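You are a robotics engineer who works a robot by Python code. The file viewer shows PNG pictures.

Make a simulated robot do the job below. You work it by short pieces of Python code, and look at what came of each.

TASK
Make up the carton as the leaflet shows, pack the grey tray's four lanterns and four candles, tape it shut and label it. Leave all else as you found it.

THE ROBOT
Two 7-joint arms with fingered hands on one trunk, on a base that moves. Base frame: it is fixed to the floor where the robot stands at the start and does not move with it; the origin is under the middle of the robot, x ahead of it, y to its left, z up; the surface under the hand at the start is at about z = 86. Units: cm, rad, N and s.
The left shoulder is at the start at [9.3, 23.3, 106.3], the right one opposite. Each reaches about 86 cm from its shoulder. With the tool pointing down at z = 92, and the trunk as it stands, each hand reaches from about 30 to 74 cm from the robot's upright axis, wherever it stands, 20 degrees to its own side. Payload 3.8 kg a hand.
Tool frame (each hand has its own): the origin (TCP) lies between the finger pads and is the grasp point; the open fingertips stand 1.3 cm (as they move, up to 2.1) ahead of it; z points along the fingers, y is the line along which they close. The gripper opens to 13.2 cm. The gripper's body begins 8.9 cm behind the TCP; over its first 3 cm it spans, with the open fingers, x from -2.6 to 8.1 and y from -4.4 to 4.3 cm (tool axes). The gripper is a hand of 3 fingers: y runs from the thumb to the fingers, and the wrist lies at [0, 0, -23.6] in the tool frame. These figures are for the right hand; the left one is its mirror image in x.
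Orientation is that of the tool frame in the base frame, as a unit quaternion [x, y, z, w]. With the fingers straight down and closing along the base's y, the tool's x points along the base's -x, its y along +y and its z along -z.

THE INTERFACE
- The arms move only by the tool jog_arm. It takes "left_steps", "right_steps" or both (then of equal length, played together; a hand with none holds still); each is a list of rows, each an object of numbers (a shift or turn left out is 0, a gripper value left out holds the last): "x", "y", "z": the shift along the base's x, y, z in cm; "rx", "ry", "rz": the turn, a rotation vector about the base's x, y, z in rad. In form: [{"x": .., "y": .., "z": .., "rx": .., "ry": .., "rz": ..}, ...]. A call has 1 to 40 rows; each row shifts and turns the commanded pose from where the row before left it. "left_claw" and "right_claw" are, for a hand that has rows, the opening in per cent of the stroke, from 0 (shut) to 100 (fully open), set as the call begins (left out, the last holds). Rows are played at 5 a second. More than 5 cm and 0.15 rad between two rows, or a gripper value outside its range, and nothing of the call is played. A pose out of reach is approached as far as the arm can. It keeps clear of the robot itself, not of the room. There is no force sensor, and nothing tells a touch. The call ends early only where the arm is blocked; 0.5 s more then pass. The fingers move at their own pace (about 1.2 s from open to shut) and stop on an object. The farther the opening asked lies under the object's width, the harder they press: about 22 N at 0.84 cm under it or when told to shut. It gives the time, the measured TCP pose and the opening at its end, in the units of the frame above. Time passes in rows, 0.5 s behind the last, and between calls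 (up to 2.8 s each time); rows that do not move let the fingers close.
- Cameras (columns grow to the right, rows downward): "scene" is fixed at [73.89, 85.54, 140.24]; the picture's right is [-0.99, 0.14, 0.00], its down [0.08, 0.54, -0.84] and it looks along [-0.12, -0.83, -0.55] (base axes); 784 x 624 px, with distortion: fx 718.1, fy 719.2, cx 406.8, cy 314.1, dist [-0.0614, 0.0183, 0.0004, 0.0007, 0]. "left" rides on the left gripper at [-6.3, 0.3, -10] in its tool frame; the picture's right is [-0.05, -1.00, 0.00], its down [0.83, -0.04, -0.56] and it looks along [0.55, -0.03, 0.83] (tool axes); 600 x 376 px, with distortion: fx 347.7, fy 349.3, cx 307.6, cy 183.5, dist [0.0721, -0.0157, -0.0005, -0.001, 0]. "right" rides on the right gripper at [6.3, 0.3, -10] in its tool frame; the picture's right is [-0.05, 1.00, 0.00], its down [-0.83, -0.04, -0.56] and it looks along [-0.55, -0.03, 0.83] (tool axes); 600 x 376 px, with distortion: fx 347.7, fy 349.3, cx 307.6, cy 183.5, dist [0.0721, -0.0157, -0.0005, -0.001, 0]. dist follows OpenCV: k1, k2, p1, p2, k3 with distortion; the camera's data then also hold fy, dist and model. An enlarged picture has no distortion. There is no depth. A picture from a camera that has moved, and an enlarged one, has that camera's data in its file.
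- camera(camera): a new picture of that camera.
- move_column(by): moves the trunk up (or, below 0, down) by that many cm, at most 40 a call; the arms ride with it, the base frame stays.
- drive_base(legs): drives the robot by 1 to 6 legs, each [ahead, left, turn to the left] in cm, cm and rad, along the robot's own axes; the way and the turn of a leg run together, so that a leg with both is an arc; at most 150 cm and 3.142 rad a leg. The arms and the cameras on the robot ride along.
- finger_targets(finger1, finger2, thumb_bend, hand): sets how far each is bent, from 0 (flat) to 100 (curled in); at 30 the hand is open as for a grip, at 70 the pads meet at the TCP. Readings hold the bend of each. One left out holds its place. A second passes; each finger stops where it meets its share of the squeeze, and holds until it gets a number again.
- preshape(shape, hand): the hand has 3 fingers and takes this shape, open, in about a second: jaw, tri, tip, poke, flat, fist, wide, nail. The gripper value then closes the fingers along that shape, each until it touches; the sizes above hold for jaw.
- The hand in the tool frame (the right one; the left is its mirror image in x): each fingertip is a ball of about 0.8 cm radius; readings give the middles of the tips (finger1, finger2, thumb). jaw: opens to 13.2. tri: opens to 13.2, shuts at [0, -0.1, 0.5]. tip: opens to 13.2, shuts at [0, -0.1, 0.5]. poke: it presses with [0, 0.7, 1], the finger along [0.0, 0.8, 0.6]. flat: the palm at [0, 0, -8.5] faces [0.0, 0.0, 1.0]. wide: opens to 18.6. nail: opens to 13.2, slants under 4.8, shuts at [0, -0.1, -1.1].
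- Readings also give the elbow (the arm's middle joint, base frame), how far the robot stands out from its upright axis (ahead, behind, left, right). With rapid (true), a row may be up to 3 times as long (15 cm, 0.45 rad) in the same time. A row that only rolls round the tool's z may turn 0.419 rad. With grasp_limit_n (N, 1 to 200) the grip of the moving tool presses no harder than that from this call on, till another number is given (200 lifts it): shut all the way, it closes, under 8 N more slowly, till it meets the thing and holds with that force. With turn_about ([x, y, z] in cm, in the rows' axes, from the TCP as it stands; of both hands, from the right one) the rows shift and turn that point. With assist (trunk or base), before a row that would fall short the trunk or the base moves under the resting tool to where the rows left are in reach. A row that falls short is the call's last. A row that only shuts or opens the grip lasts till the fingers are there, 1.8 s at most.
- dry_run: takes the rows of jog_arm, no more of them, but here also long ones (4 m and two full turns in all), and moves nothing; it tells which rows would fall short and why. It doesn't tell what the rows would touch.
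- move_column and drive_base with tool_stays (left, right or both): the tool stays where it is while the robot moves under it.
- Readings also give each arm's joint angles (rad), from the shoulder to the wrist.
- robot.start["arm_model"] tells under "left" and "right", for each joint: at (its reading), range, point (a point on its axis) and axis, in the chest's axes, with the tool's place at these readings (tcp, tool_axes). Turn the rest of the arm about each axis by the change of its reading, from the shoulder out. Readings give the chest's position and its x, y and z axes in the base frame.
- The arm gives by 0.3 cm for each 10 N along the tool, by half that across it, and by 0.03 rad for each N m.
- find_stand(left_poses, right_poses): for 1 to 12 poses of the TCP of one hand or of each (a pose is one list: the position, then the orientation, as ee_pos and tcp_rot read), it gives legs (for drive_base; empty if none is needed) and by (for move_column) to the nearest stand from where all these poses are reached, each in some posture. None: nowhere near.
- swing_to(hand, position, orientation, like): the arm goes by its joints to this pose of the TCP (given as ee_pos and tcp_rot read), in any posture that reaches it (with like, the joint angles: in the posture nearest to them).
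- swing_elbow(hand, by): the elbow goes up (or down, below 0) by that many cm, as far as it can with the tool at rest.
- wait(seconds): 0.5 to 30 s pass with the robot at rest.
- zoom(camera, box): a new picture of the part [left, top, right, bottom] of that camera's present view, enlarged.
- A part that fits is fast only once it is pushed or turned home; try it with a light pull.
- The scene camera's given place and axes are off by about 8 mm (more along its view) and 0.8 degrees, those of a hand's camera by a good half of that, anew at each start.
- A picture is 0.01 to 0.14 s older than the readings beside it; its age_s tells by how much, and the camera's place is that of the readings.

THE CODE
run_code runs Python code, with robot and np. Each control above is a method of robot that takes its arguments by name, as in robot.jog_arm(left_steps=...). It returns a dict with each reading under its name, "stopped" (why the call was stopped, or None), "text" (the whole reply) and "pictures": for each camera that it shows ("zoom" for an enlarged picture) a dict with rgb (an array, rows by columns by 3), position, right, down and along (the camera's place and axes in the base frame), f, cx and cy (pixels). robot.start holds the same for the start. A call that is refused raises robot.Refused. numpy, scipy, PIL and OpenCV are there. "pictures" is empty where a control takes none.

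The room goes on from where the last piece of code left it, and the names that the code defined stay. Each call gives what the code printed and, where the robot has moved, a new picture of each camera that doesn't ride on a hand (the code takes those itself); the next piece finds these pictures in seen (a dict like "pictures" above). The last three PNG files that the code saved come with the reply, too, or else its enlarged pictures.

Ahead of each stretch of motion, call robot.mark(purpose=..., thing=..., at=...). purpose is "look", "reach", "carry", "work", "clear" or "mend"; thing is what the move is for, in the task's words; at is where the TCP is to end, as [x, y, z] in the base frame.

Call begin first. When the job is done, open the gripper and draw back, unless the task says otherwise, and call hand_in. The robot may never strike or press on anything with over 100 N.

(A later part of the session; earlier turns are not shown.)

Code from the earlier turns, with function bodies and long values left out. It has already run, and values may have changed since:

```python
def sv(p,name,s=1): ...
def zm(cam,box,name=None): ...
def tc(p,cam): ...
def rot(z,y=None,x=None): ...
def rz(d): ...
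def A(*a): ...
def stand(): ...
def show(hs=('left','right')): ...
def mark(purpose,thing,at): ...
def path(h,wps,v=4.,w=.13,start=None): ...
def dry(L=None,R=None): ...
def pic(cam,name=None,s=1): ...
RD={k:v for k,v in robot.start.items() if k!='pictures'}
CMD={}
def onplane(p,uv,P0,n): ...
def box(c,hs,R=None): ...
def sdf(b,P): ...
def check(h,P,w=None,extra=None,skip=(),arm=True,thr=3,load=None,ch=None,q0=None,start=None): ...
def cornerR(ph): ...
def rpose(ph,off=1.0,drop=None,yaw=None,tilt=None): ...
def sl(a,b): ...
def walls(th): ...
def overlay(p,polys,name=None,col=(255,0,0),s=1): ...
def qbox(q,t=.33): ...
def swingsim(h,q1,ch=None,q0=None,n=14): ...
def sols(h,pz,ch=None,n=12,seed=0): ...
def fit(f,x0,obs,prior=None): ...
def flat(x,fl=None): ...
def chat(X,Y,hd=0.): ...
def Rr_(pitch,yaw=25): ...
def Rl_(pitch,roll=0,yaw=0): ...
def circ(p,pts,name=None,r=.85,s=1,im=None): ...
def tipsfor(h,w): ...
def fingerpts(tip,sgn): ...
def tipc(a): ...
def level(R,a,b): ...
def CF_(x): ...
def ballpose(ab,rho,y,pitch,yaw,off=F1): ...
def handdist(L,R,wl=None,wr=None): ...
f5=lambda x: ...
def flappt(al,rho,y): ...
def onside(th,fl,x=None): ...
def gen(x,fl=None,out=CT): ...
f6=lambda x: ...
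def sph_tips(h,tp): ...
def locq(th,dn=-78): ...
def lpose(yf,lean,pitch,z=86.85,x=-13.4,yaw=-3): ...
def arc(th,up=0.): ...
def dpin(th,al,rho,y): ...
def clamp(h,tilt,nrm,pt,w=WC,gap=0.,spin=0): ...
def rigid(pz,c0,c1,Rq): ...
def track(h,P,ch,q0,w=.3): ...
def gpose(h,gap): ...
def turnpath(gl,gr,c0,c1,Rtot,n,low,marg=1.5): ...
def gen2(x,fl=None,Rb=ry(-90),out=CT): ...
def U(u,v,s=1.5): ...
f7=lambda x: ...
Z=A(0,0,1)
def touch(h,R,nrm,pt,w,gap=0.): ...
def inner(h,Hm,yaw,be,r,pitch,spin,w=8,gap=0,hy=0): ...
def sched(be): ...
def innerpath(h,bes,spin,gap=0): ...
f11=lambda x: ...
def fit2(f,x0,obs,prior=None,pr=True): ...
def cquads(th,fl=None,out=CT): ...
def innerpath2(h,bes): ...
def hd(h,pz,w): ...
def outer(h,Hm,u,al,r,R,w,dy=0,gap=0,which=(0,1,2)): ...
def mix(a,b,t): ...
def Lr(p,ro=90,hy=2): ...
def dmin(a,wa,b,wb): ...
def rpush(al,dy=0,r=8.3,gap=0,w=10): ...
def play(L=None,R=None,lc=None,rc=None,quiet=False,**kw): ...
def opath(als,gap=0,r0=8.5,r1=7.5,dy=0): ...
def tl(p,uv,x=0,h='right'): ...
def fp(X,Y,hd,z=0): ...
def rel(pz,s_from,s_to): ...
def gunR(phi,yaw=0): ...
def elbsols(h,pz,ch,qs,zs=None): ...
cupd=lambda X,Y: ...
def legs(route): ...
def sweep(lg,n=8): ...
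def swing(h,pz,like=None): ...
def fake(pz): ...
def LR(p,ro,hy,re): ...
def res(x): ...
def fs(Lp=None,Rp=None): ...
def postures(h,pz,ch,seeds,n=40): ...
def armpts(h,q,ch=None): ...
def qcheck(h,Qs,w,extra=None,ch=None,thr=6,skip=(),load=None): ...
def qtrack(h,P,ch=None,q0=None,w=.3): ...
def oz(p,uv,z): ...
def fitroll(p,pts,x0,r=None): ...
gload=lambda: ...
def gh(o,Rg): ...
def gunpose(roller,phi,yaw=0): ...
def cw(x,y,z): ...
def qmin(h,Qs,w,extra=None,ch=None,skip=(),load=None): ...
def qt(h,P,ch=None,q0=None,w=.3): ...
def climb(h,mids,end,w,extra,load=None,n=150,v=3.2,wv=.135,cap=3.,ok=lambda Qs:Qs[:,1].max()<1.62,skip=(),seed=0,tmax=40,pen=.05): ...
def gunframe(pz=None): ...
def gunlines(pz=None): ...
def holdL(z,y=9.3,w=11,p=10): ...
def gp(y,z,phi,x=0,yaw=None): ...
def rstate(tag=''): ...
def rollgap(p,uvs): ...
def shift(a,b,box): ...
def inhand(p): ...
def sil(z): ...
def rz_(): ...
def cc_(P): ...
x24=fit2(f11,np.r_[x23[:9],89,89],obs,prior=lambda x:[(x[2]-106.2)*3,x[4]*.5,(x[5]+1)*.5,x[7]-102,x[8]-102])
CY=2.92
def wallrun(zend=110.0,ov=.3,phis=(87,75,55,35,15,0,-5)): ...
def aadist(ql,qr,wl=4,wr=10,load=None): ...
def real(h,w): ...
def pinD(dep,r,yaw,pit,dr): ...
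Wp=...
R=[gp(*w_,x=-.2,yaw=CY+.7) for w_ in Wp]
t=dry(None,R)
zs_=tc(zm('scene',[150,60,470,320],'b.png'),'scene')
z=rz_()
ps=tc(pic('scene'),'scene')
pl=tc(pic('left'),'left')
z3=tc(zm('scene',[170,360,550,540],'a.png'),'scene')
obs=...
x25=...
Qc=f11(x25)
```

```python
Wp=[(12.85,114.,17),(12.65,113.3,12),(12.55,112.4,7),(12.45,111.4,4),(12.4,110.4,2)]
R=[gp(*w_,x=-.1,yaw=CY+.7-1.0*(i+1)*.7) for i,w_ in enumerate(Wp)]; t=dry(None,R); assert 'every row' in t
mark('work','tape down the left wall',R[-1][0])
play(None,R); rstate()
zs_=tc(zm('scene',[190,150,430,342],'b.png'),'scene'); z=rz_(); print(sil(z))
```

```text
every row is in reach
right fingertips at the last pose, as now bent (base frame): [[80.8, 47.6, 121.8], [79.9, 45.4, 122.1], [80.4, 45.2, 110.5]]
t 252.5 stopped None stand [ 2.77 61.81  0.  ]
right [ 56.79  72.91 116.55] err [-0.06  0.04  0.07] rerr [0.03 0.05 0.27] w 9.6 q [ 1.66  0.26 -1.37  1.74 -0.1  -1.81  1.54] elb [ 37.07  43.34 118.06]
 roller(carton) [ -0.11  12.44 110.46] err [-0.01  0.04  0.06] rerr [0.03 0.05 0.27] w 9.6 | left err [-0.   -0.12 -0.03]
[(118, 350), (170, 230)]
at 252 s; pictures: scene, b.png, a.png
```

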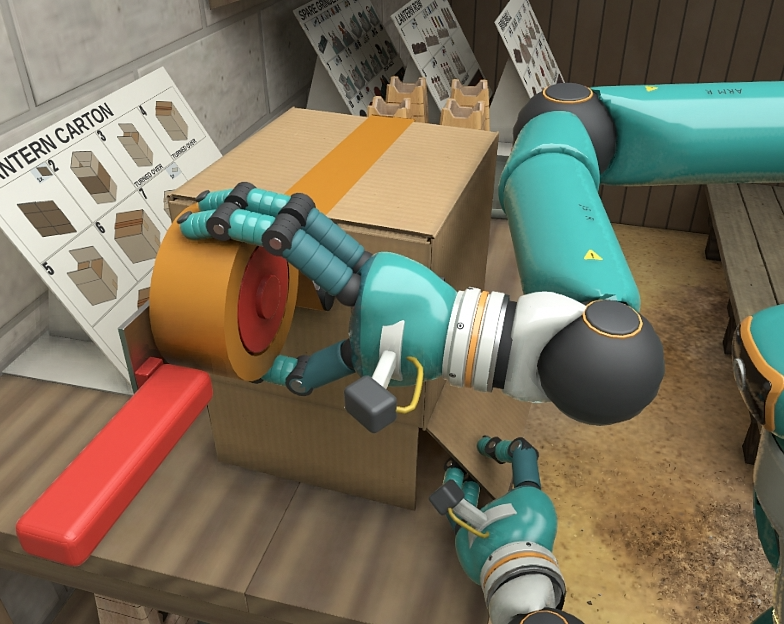

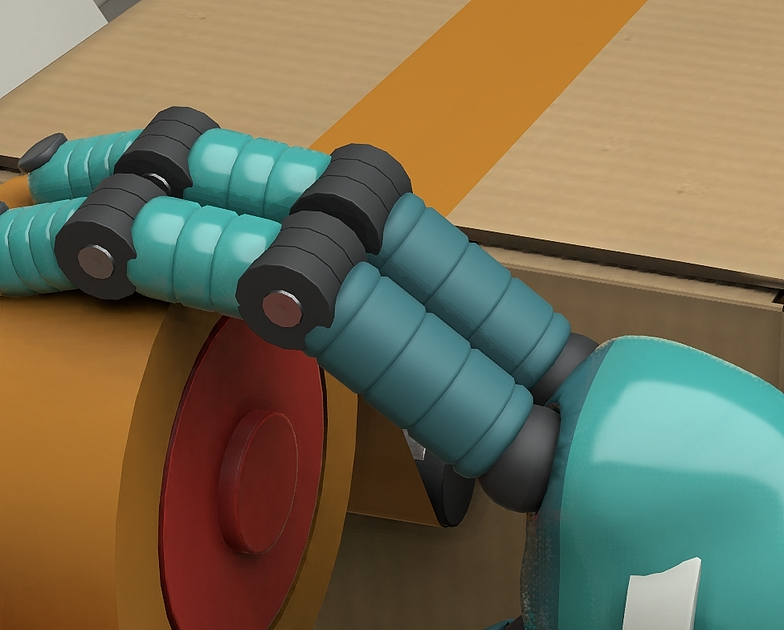

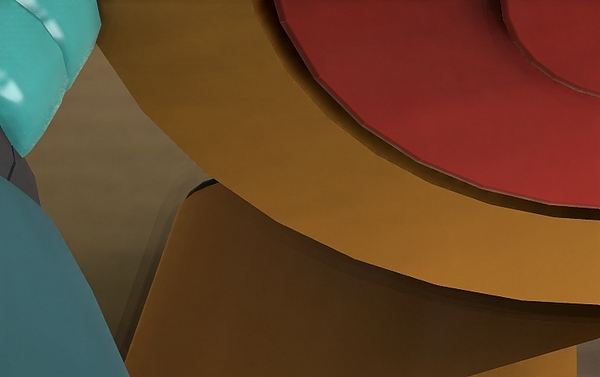

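```python
ps=tc(pic('scene'),'scene')
obs=[(ps,'Cn',3,(218,461)),(ps,'Cn',2,(414,509)),(ps,'C',1,(424,429)),(ps,'Df',1,(434,233)),(ps,'Df',0,(499,132)),(ps,'Af',0,(293,108)),(ps,'Af',1,(166,193))]
x26=fit2(f11,x25,obs,prior=lambda x:[(x[2]-106.2)*3,x[4]*.5,(x[5]+1)*.5,(x[6]-88.5)*2,x[7]-102,x[8]-102,x[9]-90,x[10]-90])
Qc=f11(x26); exC={k:qbox(v) for k,v in Qc.items()}; ctr=(Qc['Af'][2]+Qc['Af'][3]+Qc['Df'][2]+Qc['Df'][3])/4; print(ctr)
pL0,RL0=CMD['left']; qr=np.array(RD['right_joint angles'])
def topL(z,p=65,w=6,X=-3.5,Y=-1): return touch('left',Lr(p,0,x26[3]+12),Z,ctr*A(1,1,0)+A(X,Y,z),w)
eo=Qc['Dn'][1]-Qc['Dn'][0]; eo/=np.linalg.norm(eo)
wl=[(pL0+eo*6,RL0,2.),(A(41,78,97),mix(RL0,Lr(10,0,25),.5)),(A(42,88,112),Lr(10,0,28)),(A(44,85,129),Lr(20,0,25)),(A(49,66,132),Lr(40,0,15)),topL(119.5)]
L=path('left',wl,v=4,w=.13); Ql=qtrack('left',L); qcheck('left',Ql[2:],4,exC,thr=3); print([aadist(q,qr,load=gload()) for q in Ql]); t=dry(L)
```

```text
fit [ 56.22  48.53 106.22  -3.52  -0.31  -1.23  88.24 102.   102.    89.95  89.96] res [-0.3  0.7  0.4  0.6 -1.2 -0.3 -0.1  0.2 -1.5 -0.6  0.9 -0.7  3.2  0.2  0.  -0.2 -0.1 -0.5  0.   0.  -0.1 -0. ]
[ 56.    48.59 116.25]
left ik 18.69 q [-1.    2.56  1.57  1.95 -1.08  0.56 -1.81] elb z 102.3 141.8 end [ 22.54 104.41 135.12]
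{'table': (1.2, 0, 29), 'Dn': (2.7, 0, 33)}
[11.2, 11.1, 11.3, 10.6, 10.7, 10.7, 11.1, 9.7, 8.5, 7.7, 6.6, 6.9, 5.9, 5.9, 6.8, 8.6, 11.1, 8.8, 6.6, 6.0, 6.3, 7.5, 6.5, 5.8, 5.1, 4.5, 2.9, 1.5]
every row is in reach
left fingertips at the last pose, as now bent (base frame): [[66.9, 22.5, 121.0], [67.5, 24.6, 120.0], [65.8, 24.0, 120.5]]
at 252 s; pictures: scene
```

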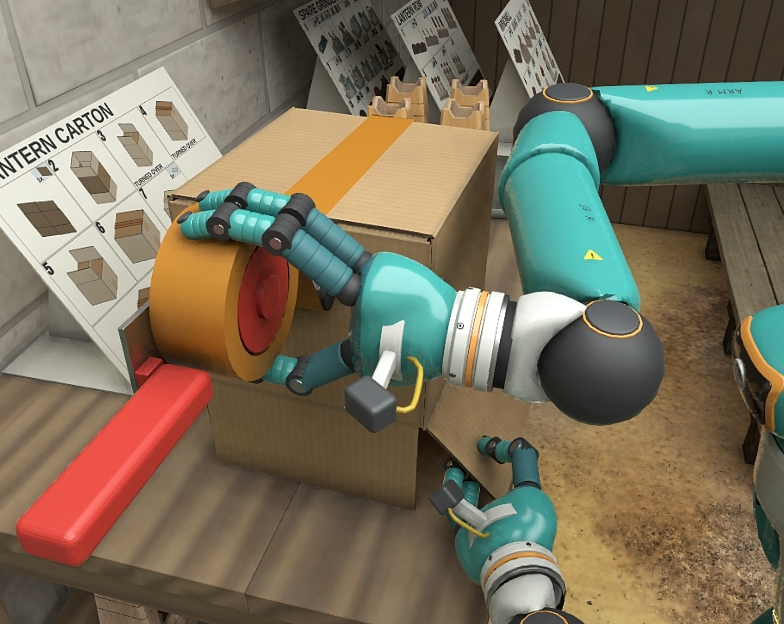

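```python
for X1,yw in((46,0),(45,8),(48,-8)):
    wl=[(pL0+eo*6,RL0,2.),(A(X1-2,78,97),mix(RL0,Lr(8,10,yw),.7)),(A(X1,88,110),Lr(5,10,yw)),(A(X1+1,84,129),Lr(8,5,yw)),(A(52,65,132),Lr(35,0,5)),topL(119.5,p=68,X=-3,Y=-2)]
    L=path('left',wl,v=4,w=.13); Ql=qtrack('left',L); qcheck('left',Ql[2:],4,exC,thr=3); print(np.array(Ql)[:,1].max(),np.array(Ql)[:,6].min(),[aadist(q,qr,load=gload()) for q in Ql])
```

```text
left ik 0.00 q [ 2.13  0.31 -1.22  0.83 -1.2   1.49 -1.95] elb z 102.3 133.6 end [ 33.72  77.59 133.57]
{'table': (1.2, 0, 29), 'Dn': (2.7, 0, 33)}
1.3660334042373923 -2.9128879959546756 [11.2, 11.1, 11.3, 10.7, 10.7, 10.1, 10.3, 9.1, 7.5, 6.5, 5.4, 3.2, 1.7, 2.2, 4.4, 7.4, 8.8, 6.4, 5.2, 5.1, 6.2, 8.5, 9.0, 10.1, 10.5, 8.8, 7.2, 5.6]
left ik 0.00 q [ 2.13  0.3  -1.21  0.83 -1.21  1.49 -1.95] elb z 102.3 133.5 end [ 33.76  77.58 133.46]
{'table': (1.2, 0, 29), 'Dn': (2.7, 0, 33)}
1.4765973150165743 -2.90920624109421 [11.2, 11.1, 11.3, 10.7, 10.8, 10.2, 10.5, 10.0, 9.4, 8.6, 6.6, 4.7, 3.4, 3.8, 5.1, 7.3, 9.3, 7.0, 5.6, 5.3, 5.3, 6.5, 8.5, 9.0, 10.1, 10.5, 8.8, 7.2, 5.6]
left ik 0.00 q [ 2.13  0.31 -1.23  0.83 -1.19  1.48 -1.95] elb z 102.3 133.7 end [ 33.68  77.6  133.67]
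{'table': (1.2, 0, 29), 'Dn': (2.7, 0, 33)}
1.2287027193051567 -2.9115145168520966 [11.2, 11.1, 11.3, 10.8, 10.9, 10.3, 10.1, 9.1, 6.9, 4.8, 3.4, 3.5, 1.4, -0.7, -0.1, 3.1, 6.9, 8.3, 6.0, 4.8, 4.9, 6.2, 8.5, 9.0, 10.1, 10.5, 8.8, 7.2, 5.6]
at 252 s; pictures: none, as the robot has not moved
```

```python
X1,yw=45,7
wl=[(pL0+eo*6,RL0,2.),(A(X1-2,79,97),mix(RL0,Lr(8,10,yw),.7)),(A(X1,89.5,110),Lr(6,12,yw)),(A(X1+1,85,129),Lr(9,6,yw)),(A(52,65,132),Lr(35,0,5)),topL(119.,p=68,X=-3,Y=-2,w=4)]
L=path('left',wl,v=4.2,w=.135); Ql=qtrack('left',L); print(np.array(Ql)[:,1].max(),min(aadist(q,qr,load=gload()) for q in Ql)); t=dry(L); assert 'every row' in t
mark('clear','carton lower flap',L[2][0])
play([CMD['left']],None,22,quiet=True)
mark('reach','carton top',L[-1][0])
play(L)
pl=tc(pic('left','l.png',1.5),'left')
```

```text
left ik 0.00 q [ 2.12  0.31 -1.21  0.87 -1.23  1.48 -1.93] elb z 102.3 133.4 end [ 33.9   77.9  133.35]
1.4834080247066554 3.6
every row is in reach
left fingertips at the last pose, as now bent (base frame): [[67.0, 21.4, 120.4], [67.6, 23.5, 119.5], [65.8, 22.8, 119.9]]
t 260.8 stopped None stand [ 2.77 61.81  0.  ]
left [ 53.24  45.98 120.32] err [ 0.18 -0.22 -0.13] rerr [-0.04 -0.04 -0.19] w 4.1 q [ 2.08  0.29 -1.14  0.86 -1.31  1.51 -1.93] elb [ 34.04  77.3  132.16]
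at 261 s; pictures: scene, l.png
```

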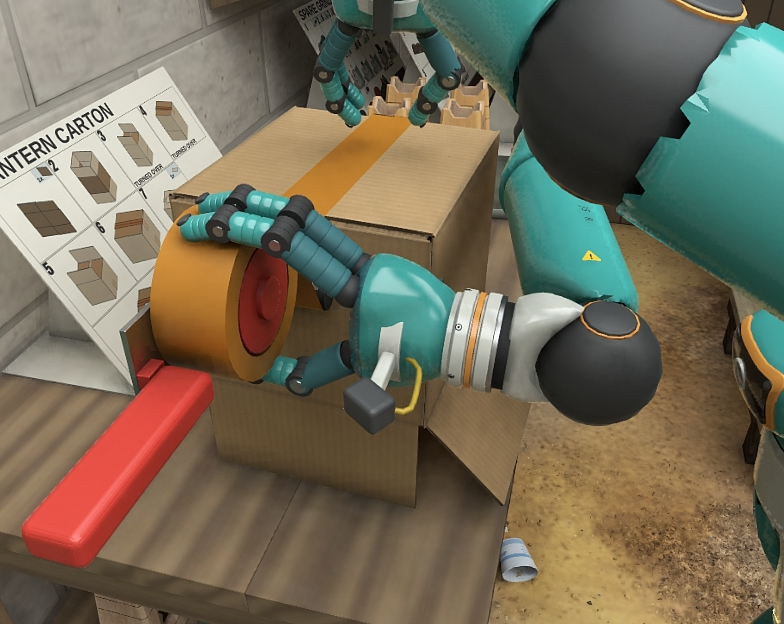

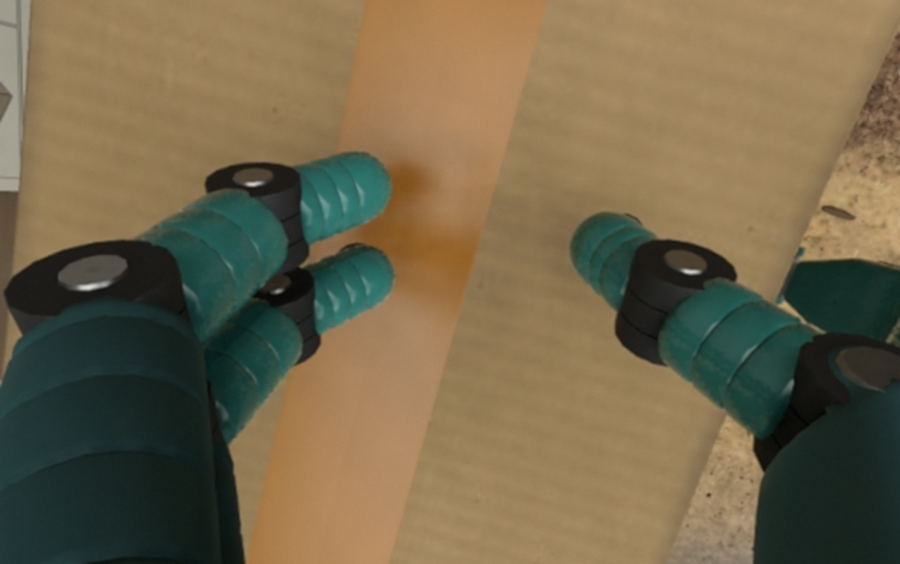

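```python
ps=tc(seen['scene'],'scene')
obs=[(ps,'Cn',3,(219,459)),(ps,'Cn',2,(414,507)),(ps,'C',1,(424,428)),(ps,'Df',1,(434,232)),(ps,'Df',0,(500,131)),(ps,'Af',0,(295,107)),(ps,'Af',1,(168,192)),(pl,'Af',(0,1),U(31,5)),(pl,'Af',(0,1),U(18,330)),(pl,'Df',(0,1),U(897,30)),(pl,'Df',(0,1),U(665,558))]
x26=fit2(f11,x26,obs,prior=lambda x:[(x[2]-106.2)*3,x[4]*.5,(x[5]+1)*.5,(x[6]-88.5)*2,x[7]-102,x[8]-102,x[9]-90,x[10]-90])
Qc=f11(x26); exC={k:qbox(v) for k,v in Qc.items()}; ctr=(Qc['Af'][2]+Qc['Af'][3]+Qc['Df'][2]+Qc['Df'][3])/4
CC=ctr*A(1,1,0); CY=x26[3]; WY=CY+90-x26[6]; ROL=A(-5.74,-10.75,.2); yw=cc_(Qc['C'][2:].mean(0))[1]; o,Rg=gunframe(); print(ctr,yw,cc_(o+Rg.apply(ROL)))
L=path('left',[topL(116.7,p=68,X=-3.3,Y=-2,w=4)+(1.2,),topL(115.65,p=68,X=-3.3,Y=-2,w=4)+(.4,)])
mark('work','carton top',L[-1][0]); play(L)
Wp=[(yw+1.24+.25,111.5,4),(yw+1.24+.25,113,6),(yw+1.24+.2,114.4,8),(yw+1.24-.1,114.5,8),(yw+1.24-.4,114.5,8)]
R=[gp(*w_,x=-.3,yaw=WY) for w_ in Wp]; t=dry(None,R); assert 'every row' in t
mark('work','tape down the left wall',R[-1][0])
play(None,R); rstate(); z=rz_(); print(sil(z))
```

```text
fit [ 56.    48.53 106.33  -4.15  -0.4   -1.17  88.05 102.   102.    90.    89.97] res [-0.   1.2  1.1  1.7 -0.7  0.1  0.3  0.4  0.  -0.4  1.6 -0.8  2.8  0.1  1.1  3.   0.4  1.2  0.4 -0.2 -0.1 -0.9  0.   0.  -0.  -0. ]
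[ 55.79  48.6  116.36] 12.425471753689392 [ -0.64  13.45 110.38]
t 262.1 stopped None stand [ 2.77 61.81  0.  ]
left [ 52.37  46.03 117.72] err [-0.18 -0.17  0.62] rerr [-0.47 -0.   -0.11] w 4.13 q [ 2.02  0.33 -1.15  0.99 -1.33  1.46 -1.88] elb [ 35.21  79.24 131.18]
every row is in reach
right fingertips at the last pose, as now bent (base frame): [[80.9, 45.7, 127.2], [79.9, 43.5, 127.3], [80.9, 44.4, 115.7]]
t 263.5 stopped None stand [ 2.78 61.82  0.  ]
right [ 57.42  71.8  121.73] err [-0.16  0.07  0.06] rerr [-0.08 -0.2   0.02] w 9.58 q [ 1.71  0.29 -1.26  1.72 -0.06 -1.83  1.55] elb [ 37.34  43.03 119.81]
 roller(carton) [ -0.44  13.32 114.57] err [-0.13  0.06  0.07] rerr [-0.08 -0.2   0.02] w 9.58 | left err [-0.17 -0.06  0.61]
[(119, 350), (62, 230)]
at 263 s; pictures: scene, a.png
```

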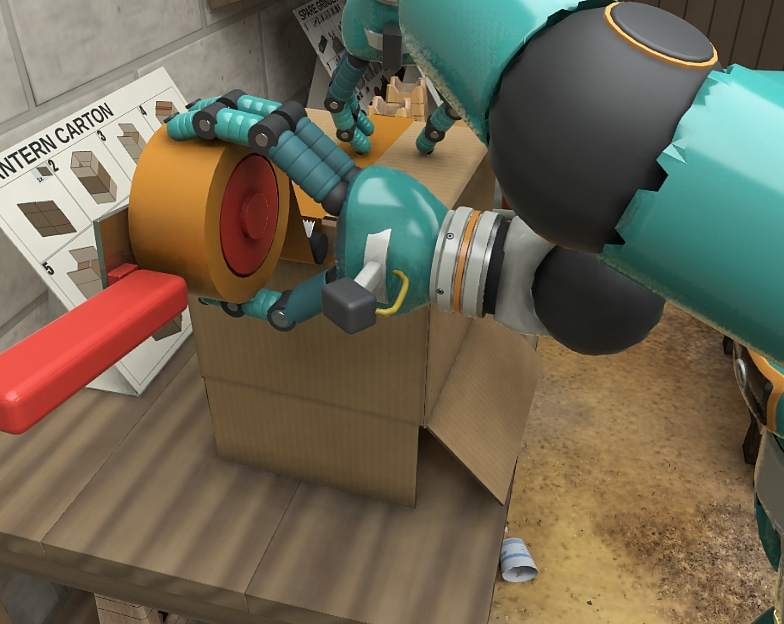

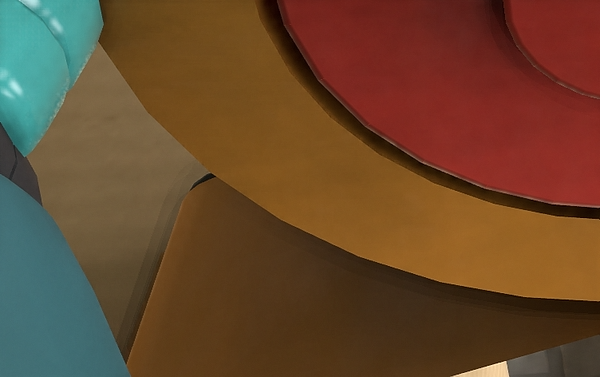

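```python
ov=.4
for i in range(2):
    ov+=.27; play(None,[gp(yw+1.24-ov,114.5,8,x=-.3,yaw=WY)],quiet=True); e=rstate(ov)
    if e[1]>.24: break
z=rz_(); print(sil(z)); zs_=tc(zm('scene',[250,180,370,300],'b.png'),'scene')
```

```text
0.67 roller(carton) [ -0.41  13.27 114.39] err [-0.09  0.28 -0.11] rerr [ 0.43 -0.16  0.1 ] w 9.58 | left err [-0.21 -0.16  0.64]
[(119, 350), (170, 230)]
at 264 s; pictures: scene, a.png, b.png
```

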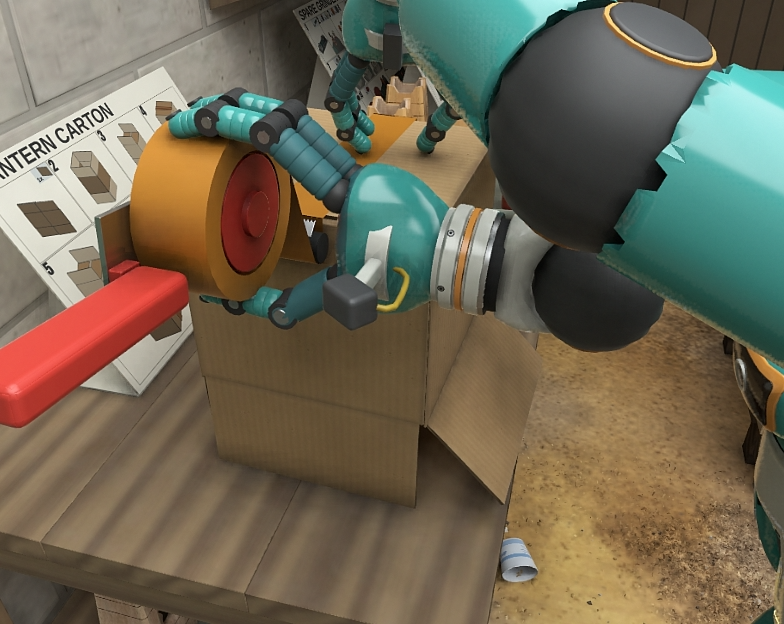

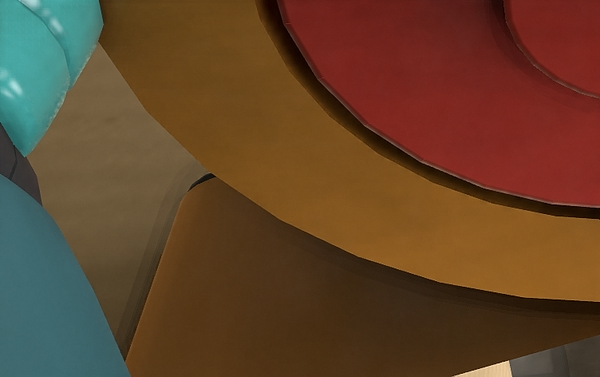

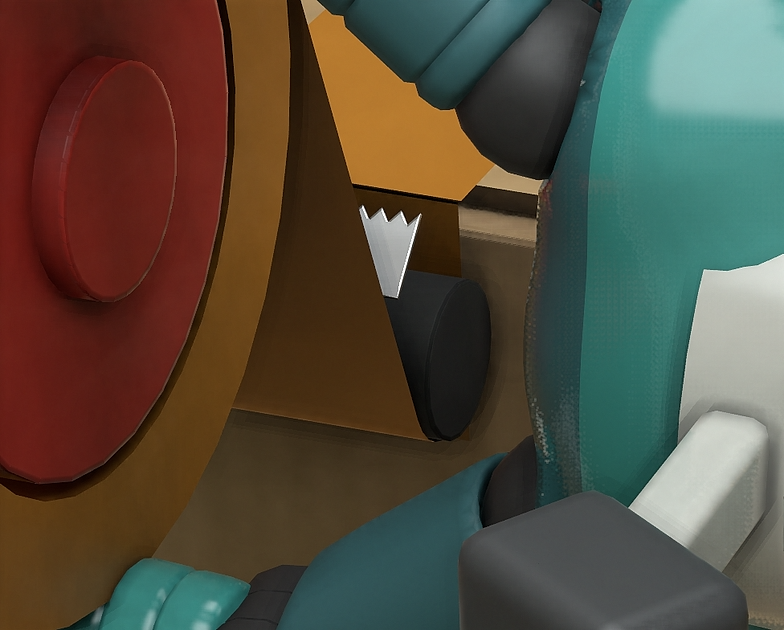

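```python
ov=.85
R=[gp(yw+1.24-ov,z_,ph,x=-.1,yaw=WY) for z_,ph in((114.3,8),(113.4,7),(112.5,6))]
mark('work','tape down the left wall',R[-1][0])
play(None,R,quiet=True); rstate(); z=tc(zm('right',[110,250,290,376],'c.png'),'right')
R=[gp(yw+1.24-ov,z_,ph,x=-.1,yaw=WY) for z_,ph in((111.6,6),(110.8,6),(110.2,6))]
play(None,R,quiet=True); rstate(); z=rz_(); zs_=tc(zm('scene',[250,200,390,340],'b.png'),'scene')
```

```text
roller(carton) [ -0.22  13.13 112.39] err [-0.1   0.32 -0.11] rerr [ 0.68 -0.19  0.06] w 9.58 | left err [-0.12 -0.27  0.69]
 roller(carton) [ -0.28  12.96 110.09] err [-0.17  0.16 -0.11] rerr [ 0.45 -0.23  0.06] w 9.58 | left err [-0.11 -0.23  0.72]
at 266 s; pictures: scene, c.png, a.png, b.png
```

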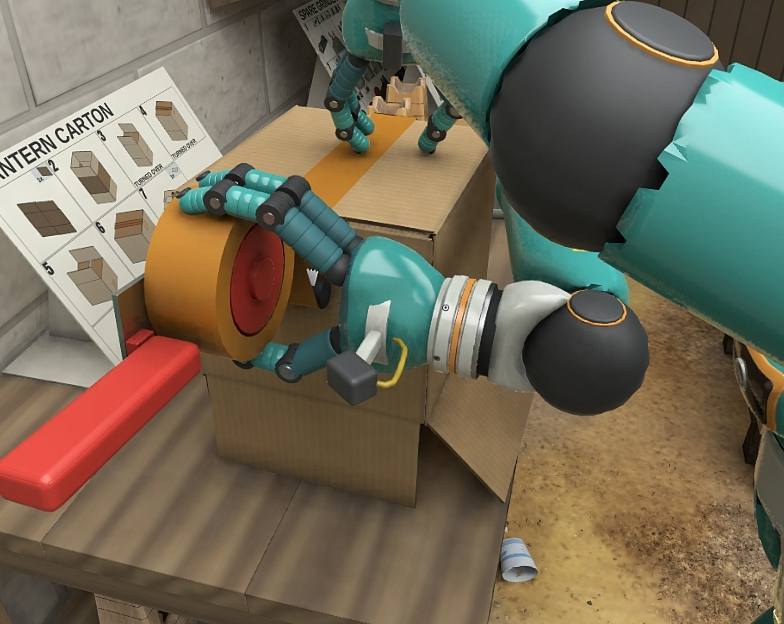

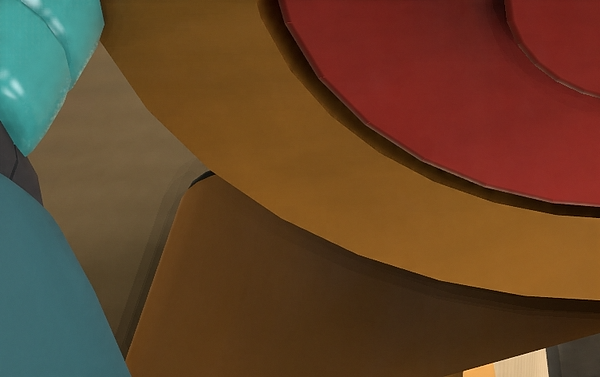

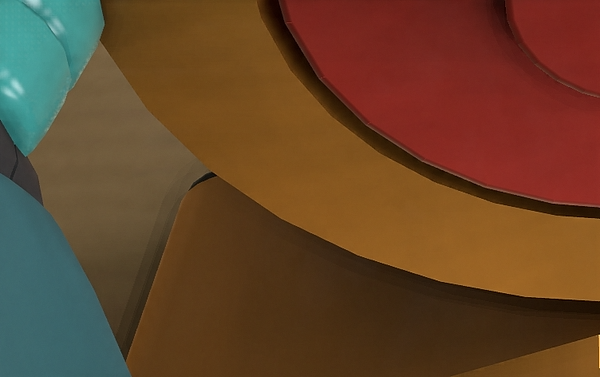

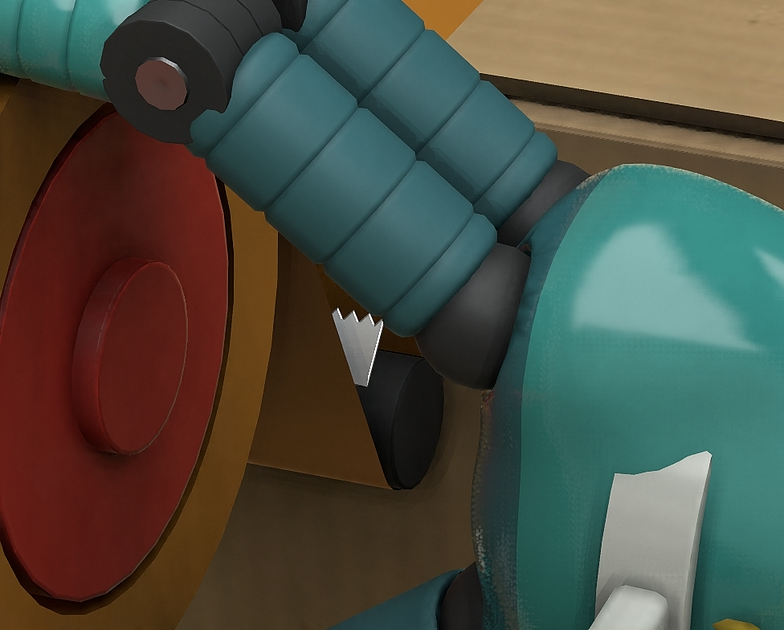

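```python
o,Rg=gunframe(); gz=Rg.apply([0,0,1])
def gpt(p,uv,z): return Rg.inv().apply(np.array(onplane(p,uv,o+gz*z,gz)).reshape(3)-o)
for zz in(1.5,2,2.6):
    a,b,c_=gpt(zs_,(418,420),zz),gpt(zs_,(383,322),zz),gpt(zs_,(366,385),zz); print(zz,a,b-a,c_-a)
print(Rg.inv().apply(zs_['position']-o))
ql=np.array(RD['left_joint angles'])
R=[gp(yw+1.24-.5,110.2,ph,x=-.1,yaw=WY) for ph in range(12,61,7)]; Qr=qtrack('right',R); print([aadist(ql,q,load=gload()) for q in Qr]); qcheck('right',Qr,10,exC,thr=3); dry(None,R)
```

```text
1.5 [ -7.1  -12.96   1.5 ] [2.71 1.61 0.  ] [1.82 2.45 0.  ]
2 [ -6.46 -11.73   2.  ] [ 2.64  1.57 -0.  ] [ 1.77  2.39 -0.  ]
2.6 [ -5.68 -10.25   2.6 ] [2.56 1.53 0.  ] [1.72 2.32 0.  ]
[19.77 38.12 22.23]
right ik 0.00 q [ 1.44  0.39 -1.    1.95 -0.24 -1.83  2.05] elb z 113.2 117.6 end [ 36.83  36.82 113.16]
[4.3, 4.5, 4.8, 4.7, 4.7, 4.5, 3.5]
{'B': (1.4, 5, 7), 'Bf': (1.5, 3, 7), 'Cf': (2.9, 6, 52), 'D': (0.8, 4, 7), 'Df': (1.2, 3, 7)}
every row is in reach
right fingertips at the last pose, as now bent (base frame): [[75.9, 34.0, 127.0], [75.1, 32.5, 125.4], [79.4, 40.6, 118.1]]
at 266 s; pictures: scene
```

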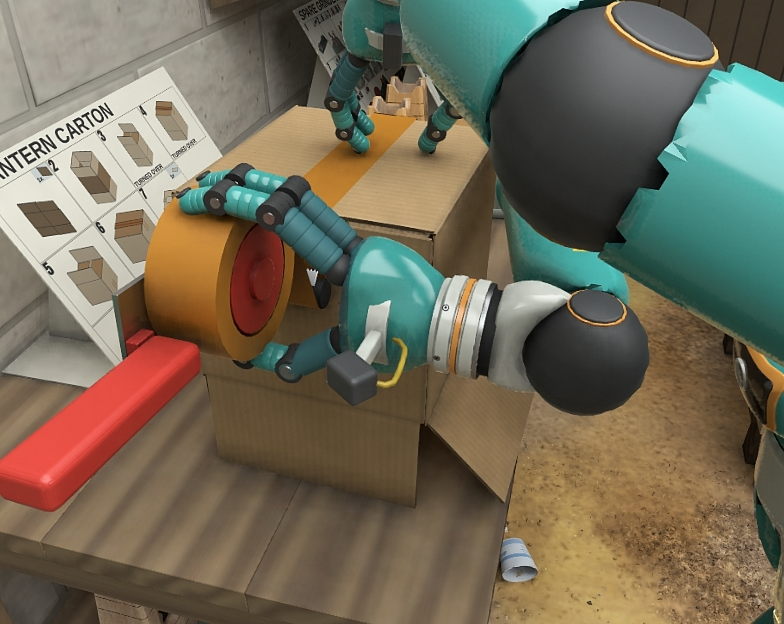

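```python
R=[gp(yw+1.24-.7,110.2,ph,x=-.1,yaw=WY) for ph in(12,18,24,30,36,42)]
mark('work','cut the tape',R[-1][0])
play(None,R); rstate(); z=rz_(); zs_=tc(zm('scene',[250,200,390,340],'b.png'),'scene')
```

```text
t 268.1 stopped None stand [ 2.77 61.81  0.  ]
right [ 57.33  65.71 121.75] err [-0.21 -0.01  0.06] rerr [ 0.19 -0.37  0.24] w 9.57 q [ 1.51  0.38 -1.09  1.9  -0.2  -1.84  1.94] elb [ 37.4   38.16 114.82]
 roller(carton) [ -0.22  12.98 110.24] err [-0.12  0.03  0.04] rerr [ 0.19 -0.37  0.24] w 9.57 | left err [-0.31 -0.21  0.68]
at 268 s; pictures: scene, a.png, b.png
```

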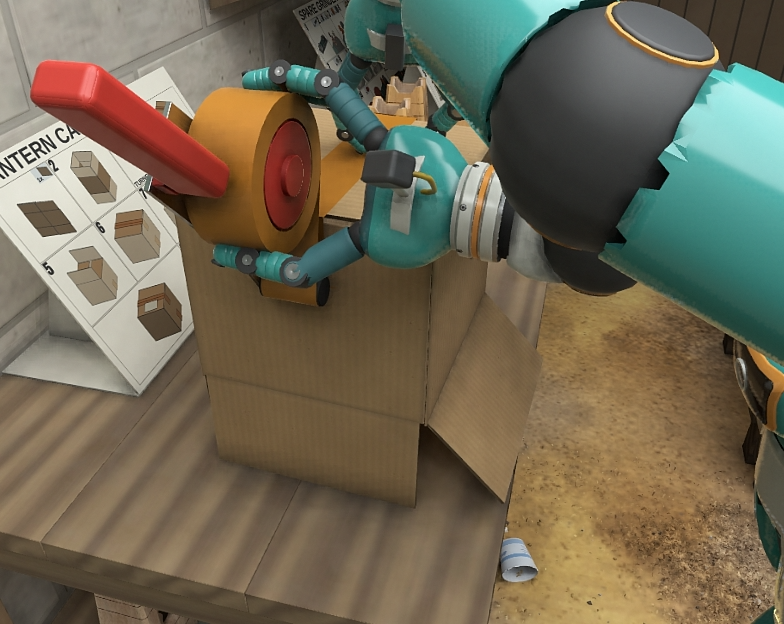

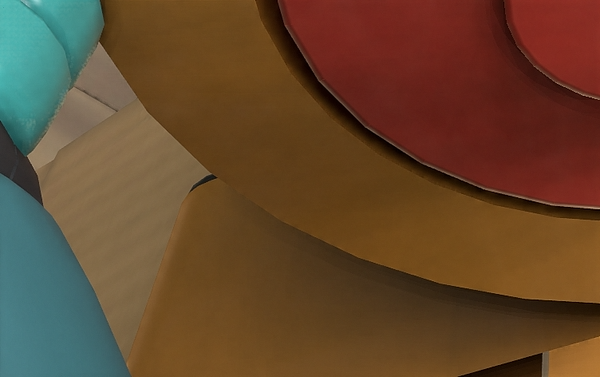

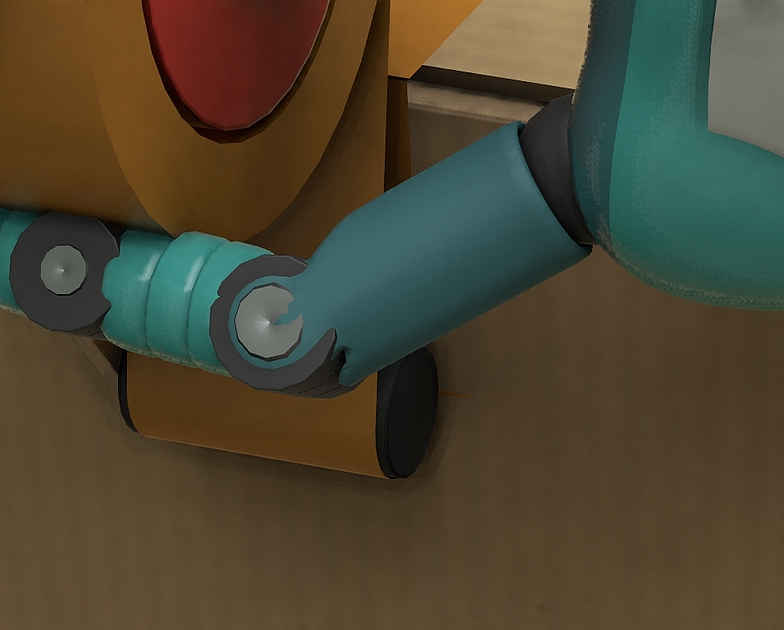

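```python
R=[gp(yw+1.24-.7,110.2,ph,x=-.1,yaw=WY) for ph in(47,52,56,59)]
mark('work','cut the tape',R[-1][0])
play(None,R); rstate(); z=rz_(); zs_=tc(zm('scene',[250,200,390,340],'b.png'),'scene')
```

```text
t 269.4 stopped None stand [ 2.77 61.81  0.  ]
right [ 57.2   62.44 122.58] err [-0.21  0.26  0.16] rerr [ 0.83 -0.6   0.05] w 9.57 q [ 1.42  0.41 -0.98  1.99 -0.25 -1.84  2.13] elb [ 36.98  35.99 112.68]
 roller(carton) [ -0.21  13.4  110.35] err [-0.08  0.44  0.15] rerr [ 0.83 -0.6   0.05] w 9.57 | left err [-0.32 -0.26  0.67]
at 269 s; pictures: scene, a.png, b.png
```

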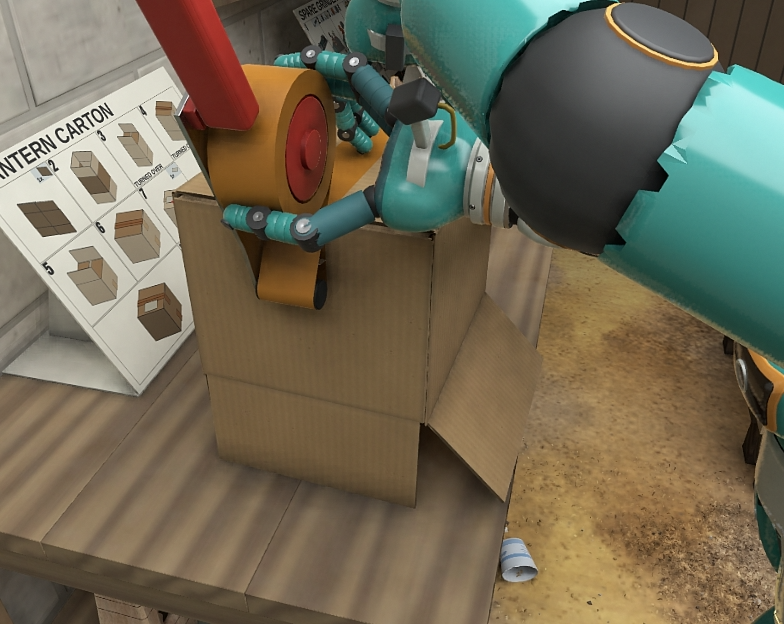

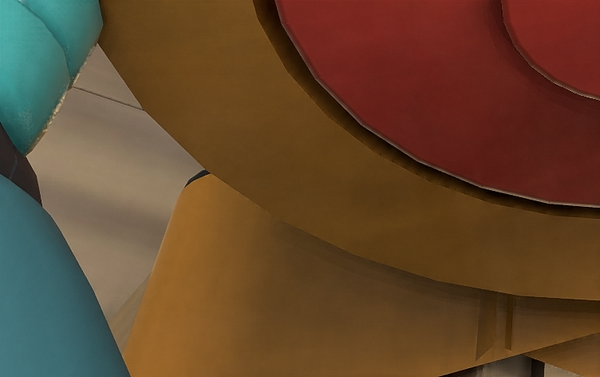

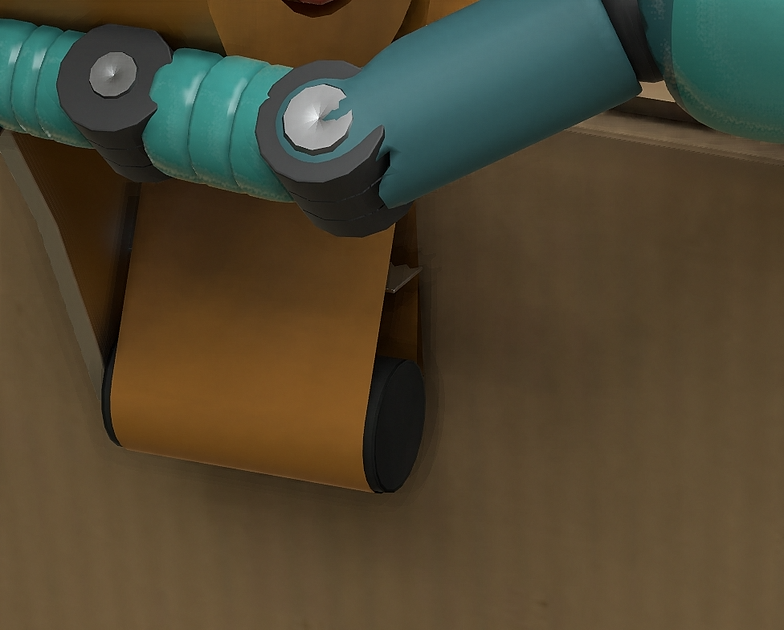

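```python
R=[gp(yw+1.24+d,110.2-dz,ph,x=-.1,yaw=WY) for d,dz,ph in((0,.1,58),(.8,.3,57),(1.8,.5,55),(3,.6,52))]
mark('clear','tape gun',R[-1][0])
play(None,R); rstate(); zs_=tc(zm('scene',[240,200,400,360],'b.png'),'scene')
```

```text
t 271.4 stopped None stand [ 2.77 61.81  0.  ]
right [ 57.54  67.18 121.59] err [-0.19 -0.17 -0.05] rerr [-0.09 -0.34 -0.28] w 9.57 q [ 1.5   0.3  -1.06  1.83 -0.25 -1.84  2.08] elb [ 36.98  40.2  113.91]
 roller(carton) [ -0.21  16.47 109.54] err [-0.13 -0.19 -0.06] rerr [-0.09 -0.34 -0.28] w 9.57 | left err [-0.29 -0.11  0.69]
at 271 s; pictures: scene, b.png
```

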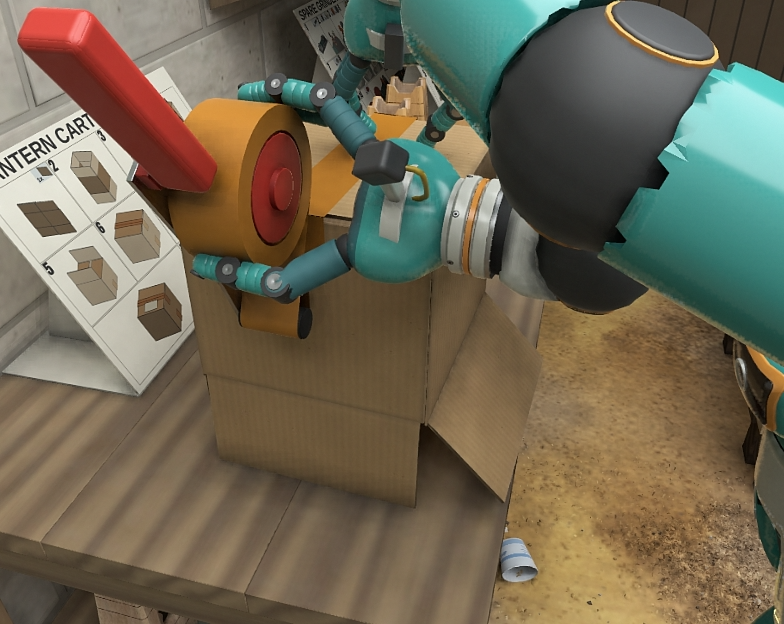

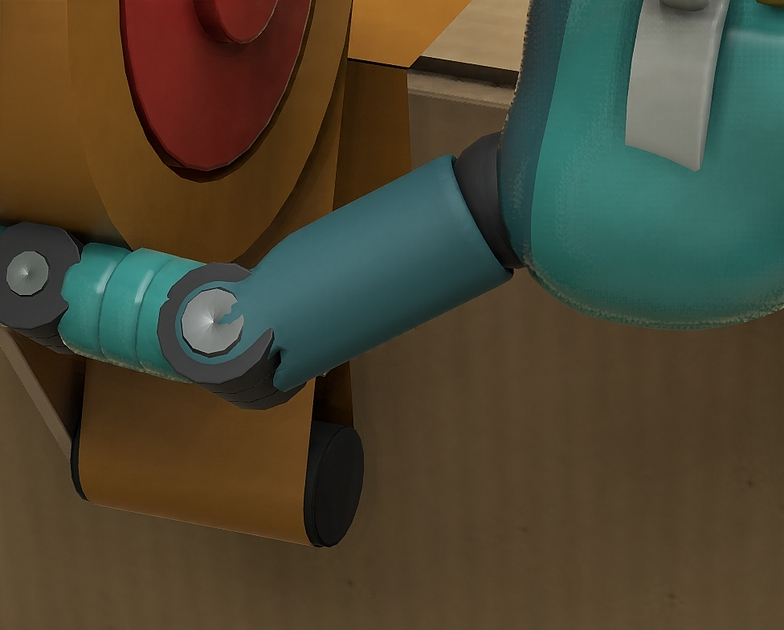

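```python
SP=(13.,30.,0.); chP=chat(*SP); print(cupd(13,30))
RLd=rot([0,-1,0],x=[0,0,1]); print(RLd.apply([-1,0,0]))
preL=(A(55.5,68,103.5),rz(WY)*RLd); tL=rel(preL,SP,stand()); print(tL[0])
pL0,RL0=CMD['left']; qr=np.array(RD['right_joint angles'])
wl=[(pL0+A(0,0,3),None,1.5),(A(49,53,130),Lr(48,10,8)),(A(44,70,137),Lr(25,40,5)),(A(44,89,130),Lr(10,85,3)),(A(45,98,114),Lr(2,140,0)),tL]
L=path('left',wl,v=4.2,w=.145); Ql=qtrack('left',L); print(len(L),np.array(Ql)[:,1].max(),[aadist(q,qr,load=gload()) for q in Ql]); qcheck('left',Ql[2:],4,exC)
tR=gunpose(A(55.5,54,121),62,0)
R=path('right',[gunpose(cw(0,17.5,119),58,WY),tR],v=2.5); Qr=qtrack('right',R); qcheck('right',Qr,10,exC,load=gload(),thr=4)
n0=len(L)-len(R); R=[CMD['right']]*n0+R; Qr=[qr]*n0+Qr; print([aadist(a,b,load=gload()) for a,b in zip(Ql,Qr)][n0:]); t=dry(L,R)
lg=legs([(13,30,0)])
for s in sweep(lg,4): qcheck('right',Qr[-1:],10,exC,chat(*s),load=gload(),thr=5); qcheck('left',Ql[-1:],11,exC,chat(*s),thr=5)
```

```text
32.6
[ 0.  0. -1.]
[ 45.12  99.98 103.5 ]
left ik 0.00 q [ 0.83  1.3  -0.96  0.93 -0.04  1.82 -0.33] elb z 112.8 132.7 end [ 19.11 114.2  112.79]
28 1.5967526777272765 [4.2, 4.5, 6.9, 5.9, 5.7, 4.4, 3.5, 4.8, 4.8, 5.3, 4.7, 4.9, 6.2, 8.2, 10.8, 13.1, 13.8, 14.8, 16.0, 17.6, 19.6, 21.8, 23.0, 23.0, 23.0, 23.0, 23.0, 22.9]
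{'Af': (5.4, 0, 25), 'Df': (5.1, 0, 25)}
right ik 0.00 q [ 1.45  0.61 -0.64  2.14  0.02 -1.82  1.94] elb z 115.1 118.7 end [ 36.33  30.16 116.64]
{'Af': (2.3, 6, 68), 'B': (1.4, 6, 7), 'Bf': (1.6, 5, 7), 'C': (3.0, 0, 72), 'Cf': (2.7, 6, 68), 'D': (0.8, 5, 7), 'Df': (1.1, 5, 7)}
[17.2, 19.9, 22.5, 24.9, 26.4, 27.6, 28.8, 30.1, 31.5, 33.0]
every row is in reach
left fingertips at the last pose, as now bent (base frame): [[76.7, 76.3, 102.1], [76.6, 76.3, 104.5], [81.8, 74.2, 103.3]]
right fingertips at the last pose, as now bent (base frame): [[71.1, 25.2, 137.4], [70.5, 23.8, 135.5], [74.8, 32.9, 129.7]]
{'Af': (3.2, 0, 68), 'Df': (3.3, 0, 70)}
{}
{'A': (4.7, 0, 68), 'Af': (3.1, 0, 68), 'B': (4.5, 0, 68), 'Bf': (3.8, 0, 68), 'Df': (4.7, 0, 70)}
{}
{}
{}
{}
{}
at 271 s; pictures: scene
```

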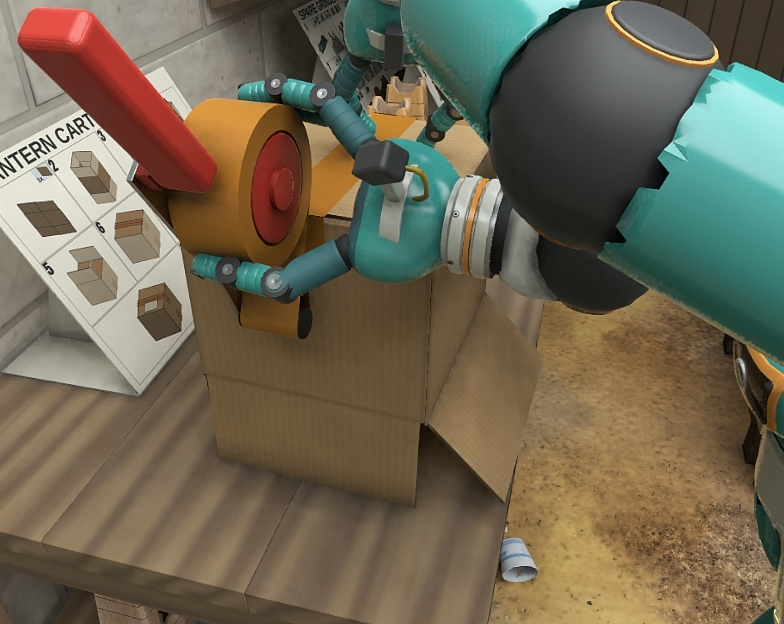

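```python
import inspect
names=[k for k,v in globals().items() if callable(v) and getattr(v,'__module__',None)==__name__]
print(len(names))
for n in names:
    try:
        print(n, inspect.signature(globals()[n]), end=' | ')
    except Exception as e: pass
print()
print(stand if not callable(stand) else stand())
show()
print(len(L),len(R))
print(tL,tR)
```

```text
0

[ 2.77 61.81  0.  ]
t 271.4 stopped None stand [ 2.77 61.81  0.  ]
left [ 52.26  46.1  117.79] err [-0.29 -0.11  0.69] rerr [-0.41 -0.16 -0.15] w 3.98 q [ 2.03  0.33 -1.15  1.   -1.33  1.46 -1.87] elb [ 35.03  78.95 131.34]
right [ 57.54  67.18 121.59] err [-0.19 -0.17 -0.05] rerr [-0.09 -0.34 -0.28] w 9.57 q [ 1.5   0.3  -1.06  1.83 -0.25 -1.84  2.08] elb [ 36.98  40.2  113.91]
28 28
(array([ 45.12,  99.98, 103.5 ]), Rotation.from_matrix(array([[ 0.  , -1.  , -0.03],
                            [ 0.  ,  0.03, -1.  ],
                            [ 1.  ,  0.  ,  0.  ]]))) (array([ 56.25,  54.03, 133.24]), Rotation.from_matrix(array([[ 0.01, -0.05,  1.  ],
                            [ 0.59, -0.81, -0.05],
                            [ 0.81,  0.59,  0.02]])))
at 271 s; pictures: none, as the robot has not moved
```

```python
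ps=pic('scene'); pl=pic('left'); pr_=pic('right')
sv(ps,'s.png',1.5); sv(pl,'l.png',1.5); sv(pr_,'r.png',1.5)
for i in range(0,28,3): print(i,L[i][0].round(1),np.degrees(L[i][1].as_rotvec()).round(0),'|',R[i][0].round(1))
print(L[-1][0],R[-1][0])
```

```text
0 [ 52.6  46.2 118.6] [106. 120. -14.] | [ 57.7  67.3 121.6]
3 [ 50.2  50.7 126.7] [ 93. 119. -32.] | [ 57.7  67.3 121.6]
6 [ 47.   59.8 132.8] [ 72. 121. -55.] | [ 57.7  67.3 121.6]
9 [ 44.  70. 137.] [ 50. 122. -74.] | [ 57.7  67.3 121.6]
12 [ 44.   79.5 133.5] [ 28. 130. -94.] | [ 57.7  67.3 121.6]
15 [ 44.  89. 130.] [   2.  134. -112.] | [ 57.7  67.3 121.6]
18 [ 44.4  92.9 123.1] [  21. -125.  111.] | [ 57.8  67.2 124. ]
21 [ 44.9  96.7 116.3] [  41. -106.  100.] | [ 57.8  66.9 131.2]
24 [ 45.   98.8 109.8] [ 56. -88.  85.] | [ 57.   60.5 132.2]
27 [ 45.1 100.  103.5] [ 68. -70.  68.] | [ 56.3  54.  133.2]
[ 45.12  99.98 103.5 ] [ 56.25  54.03 133.24]
at 271 s; pictures: s.png, l.png, r.png
```

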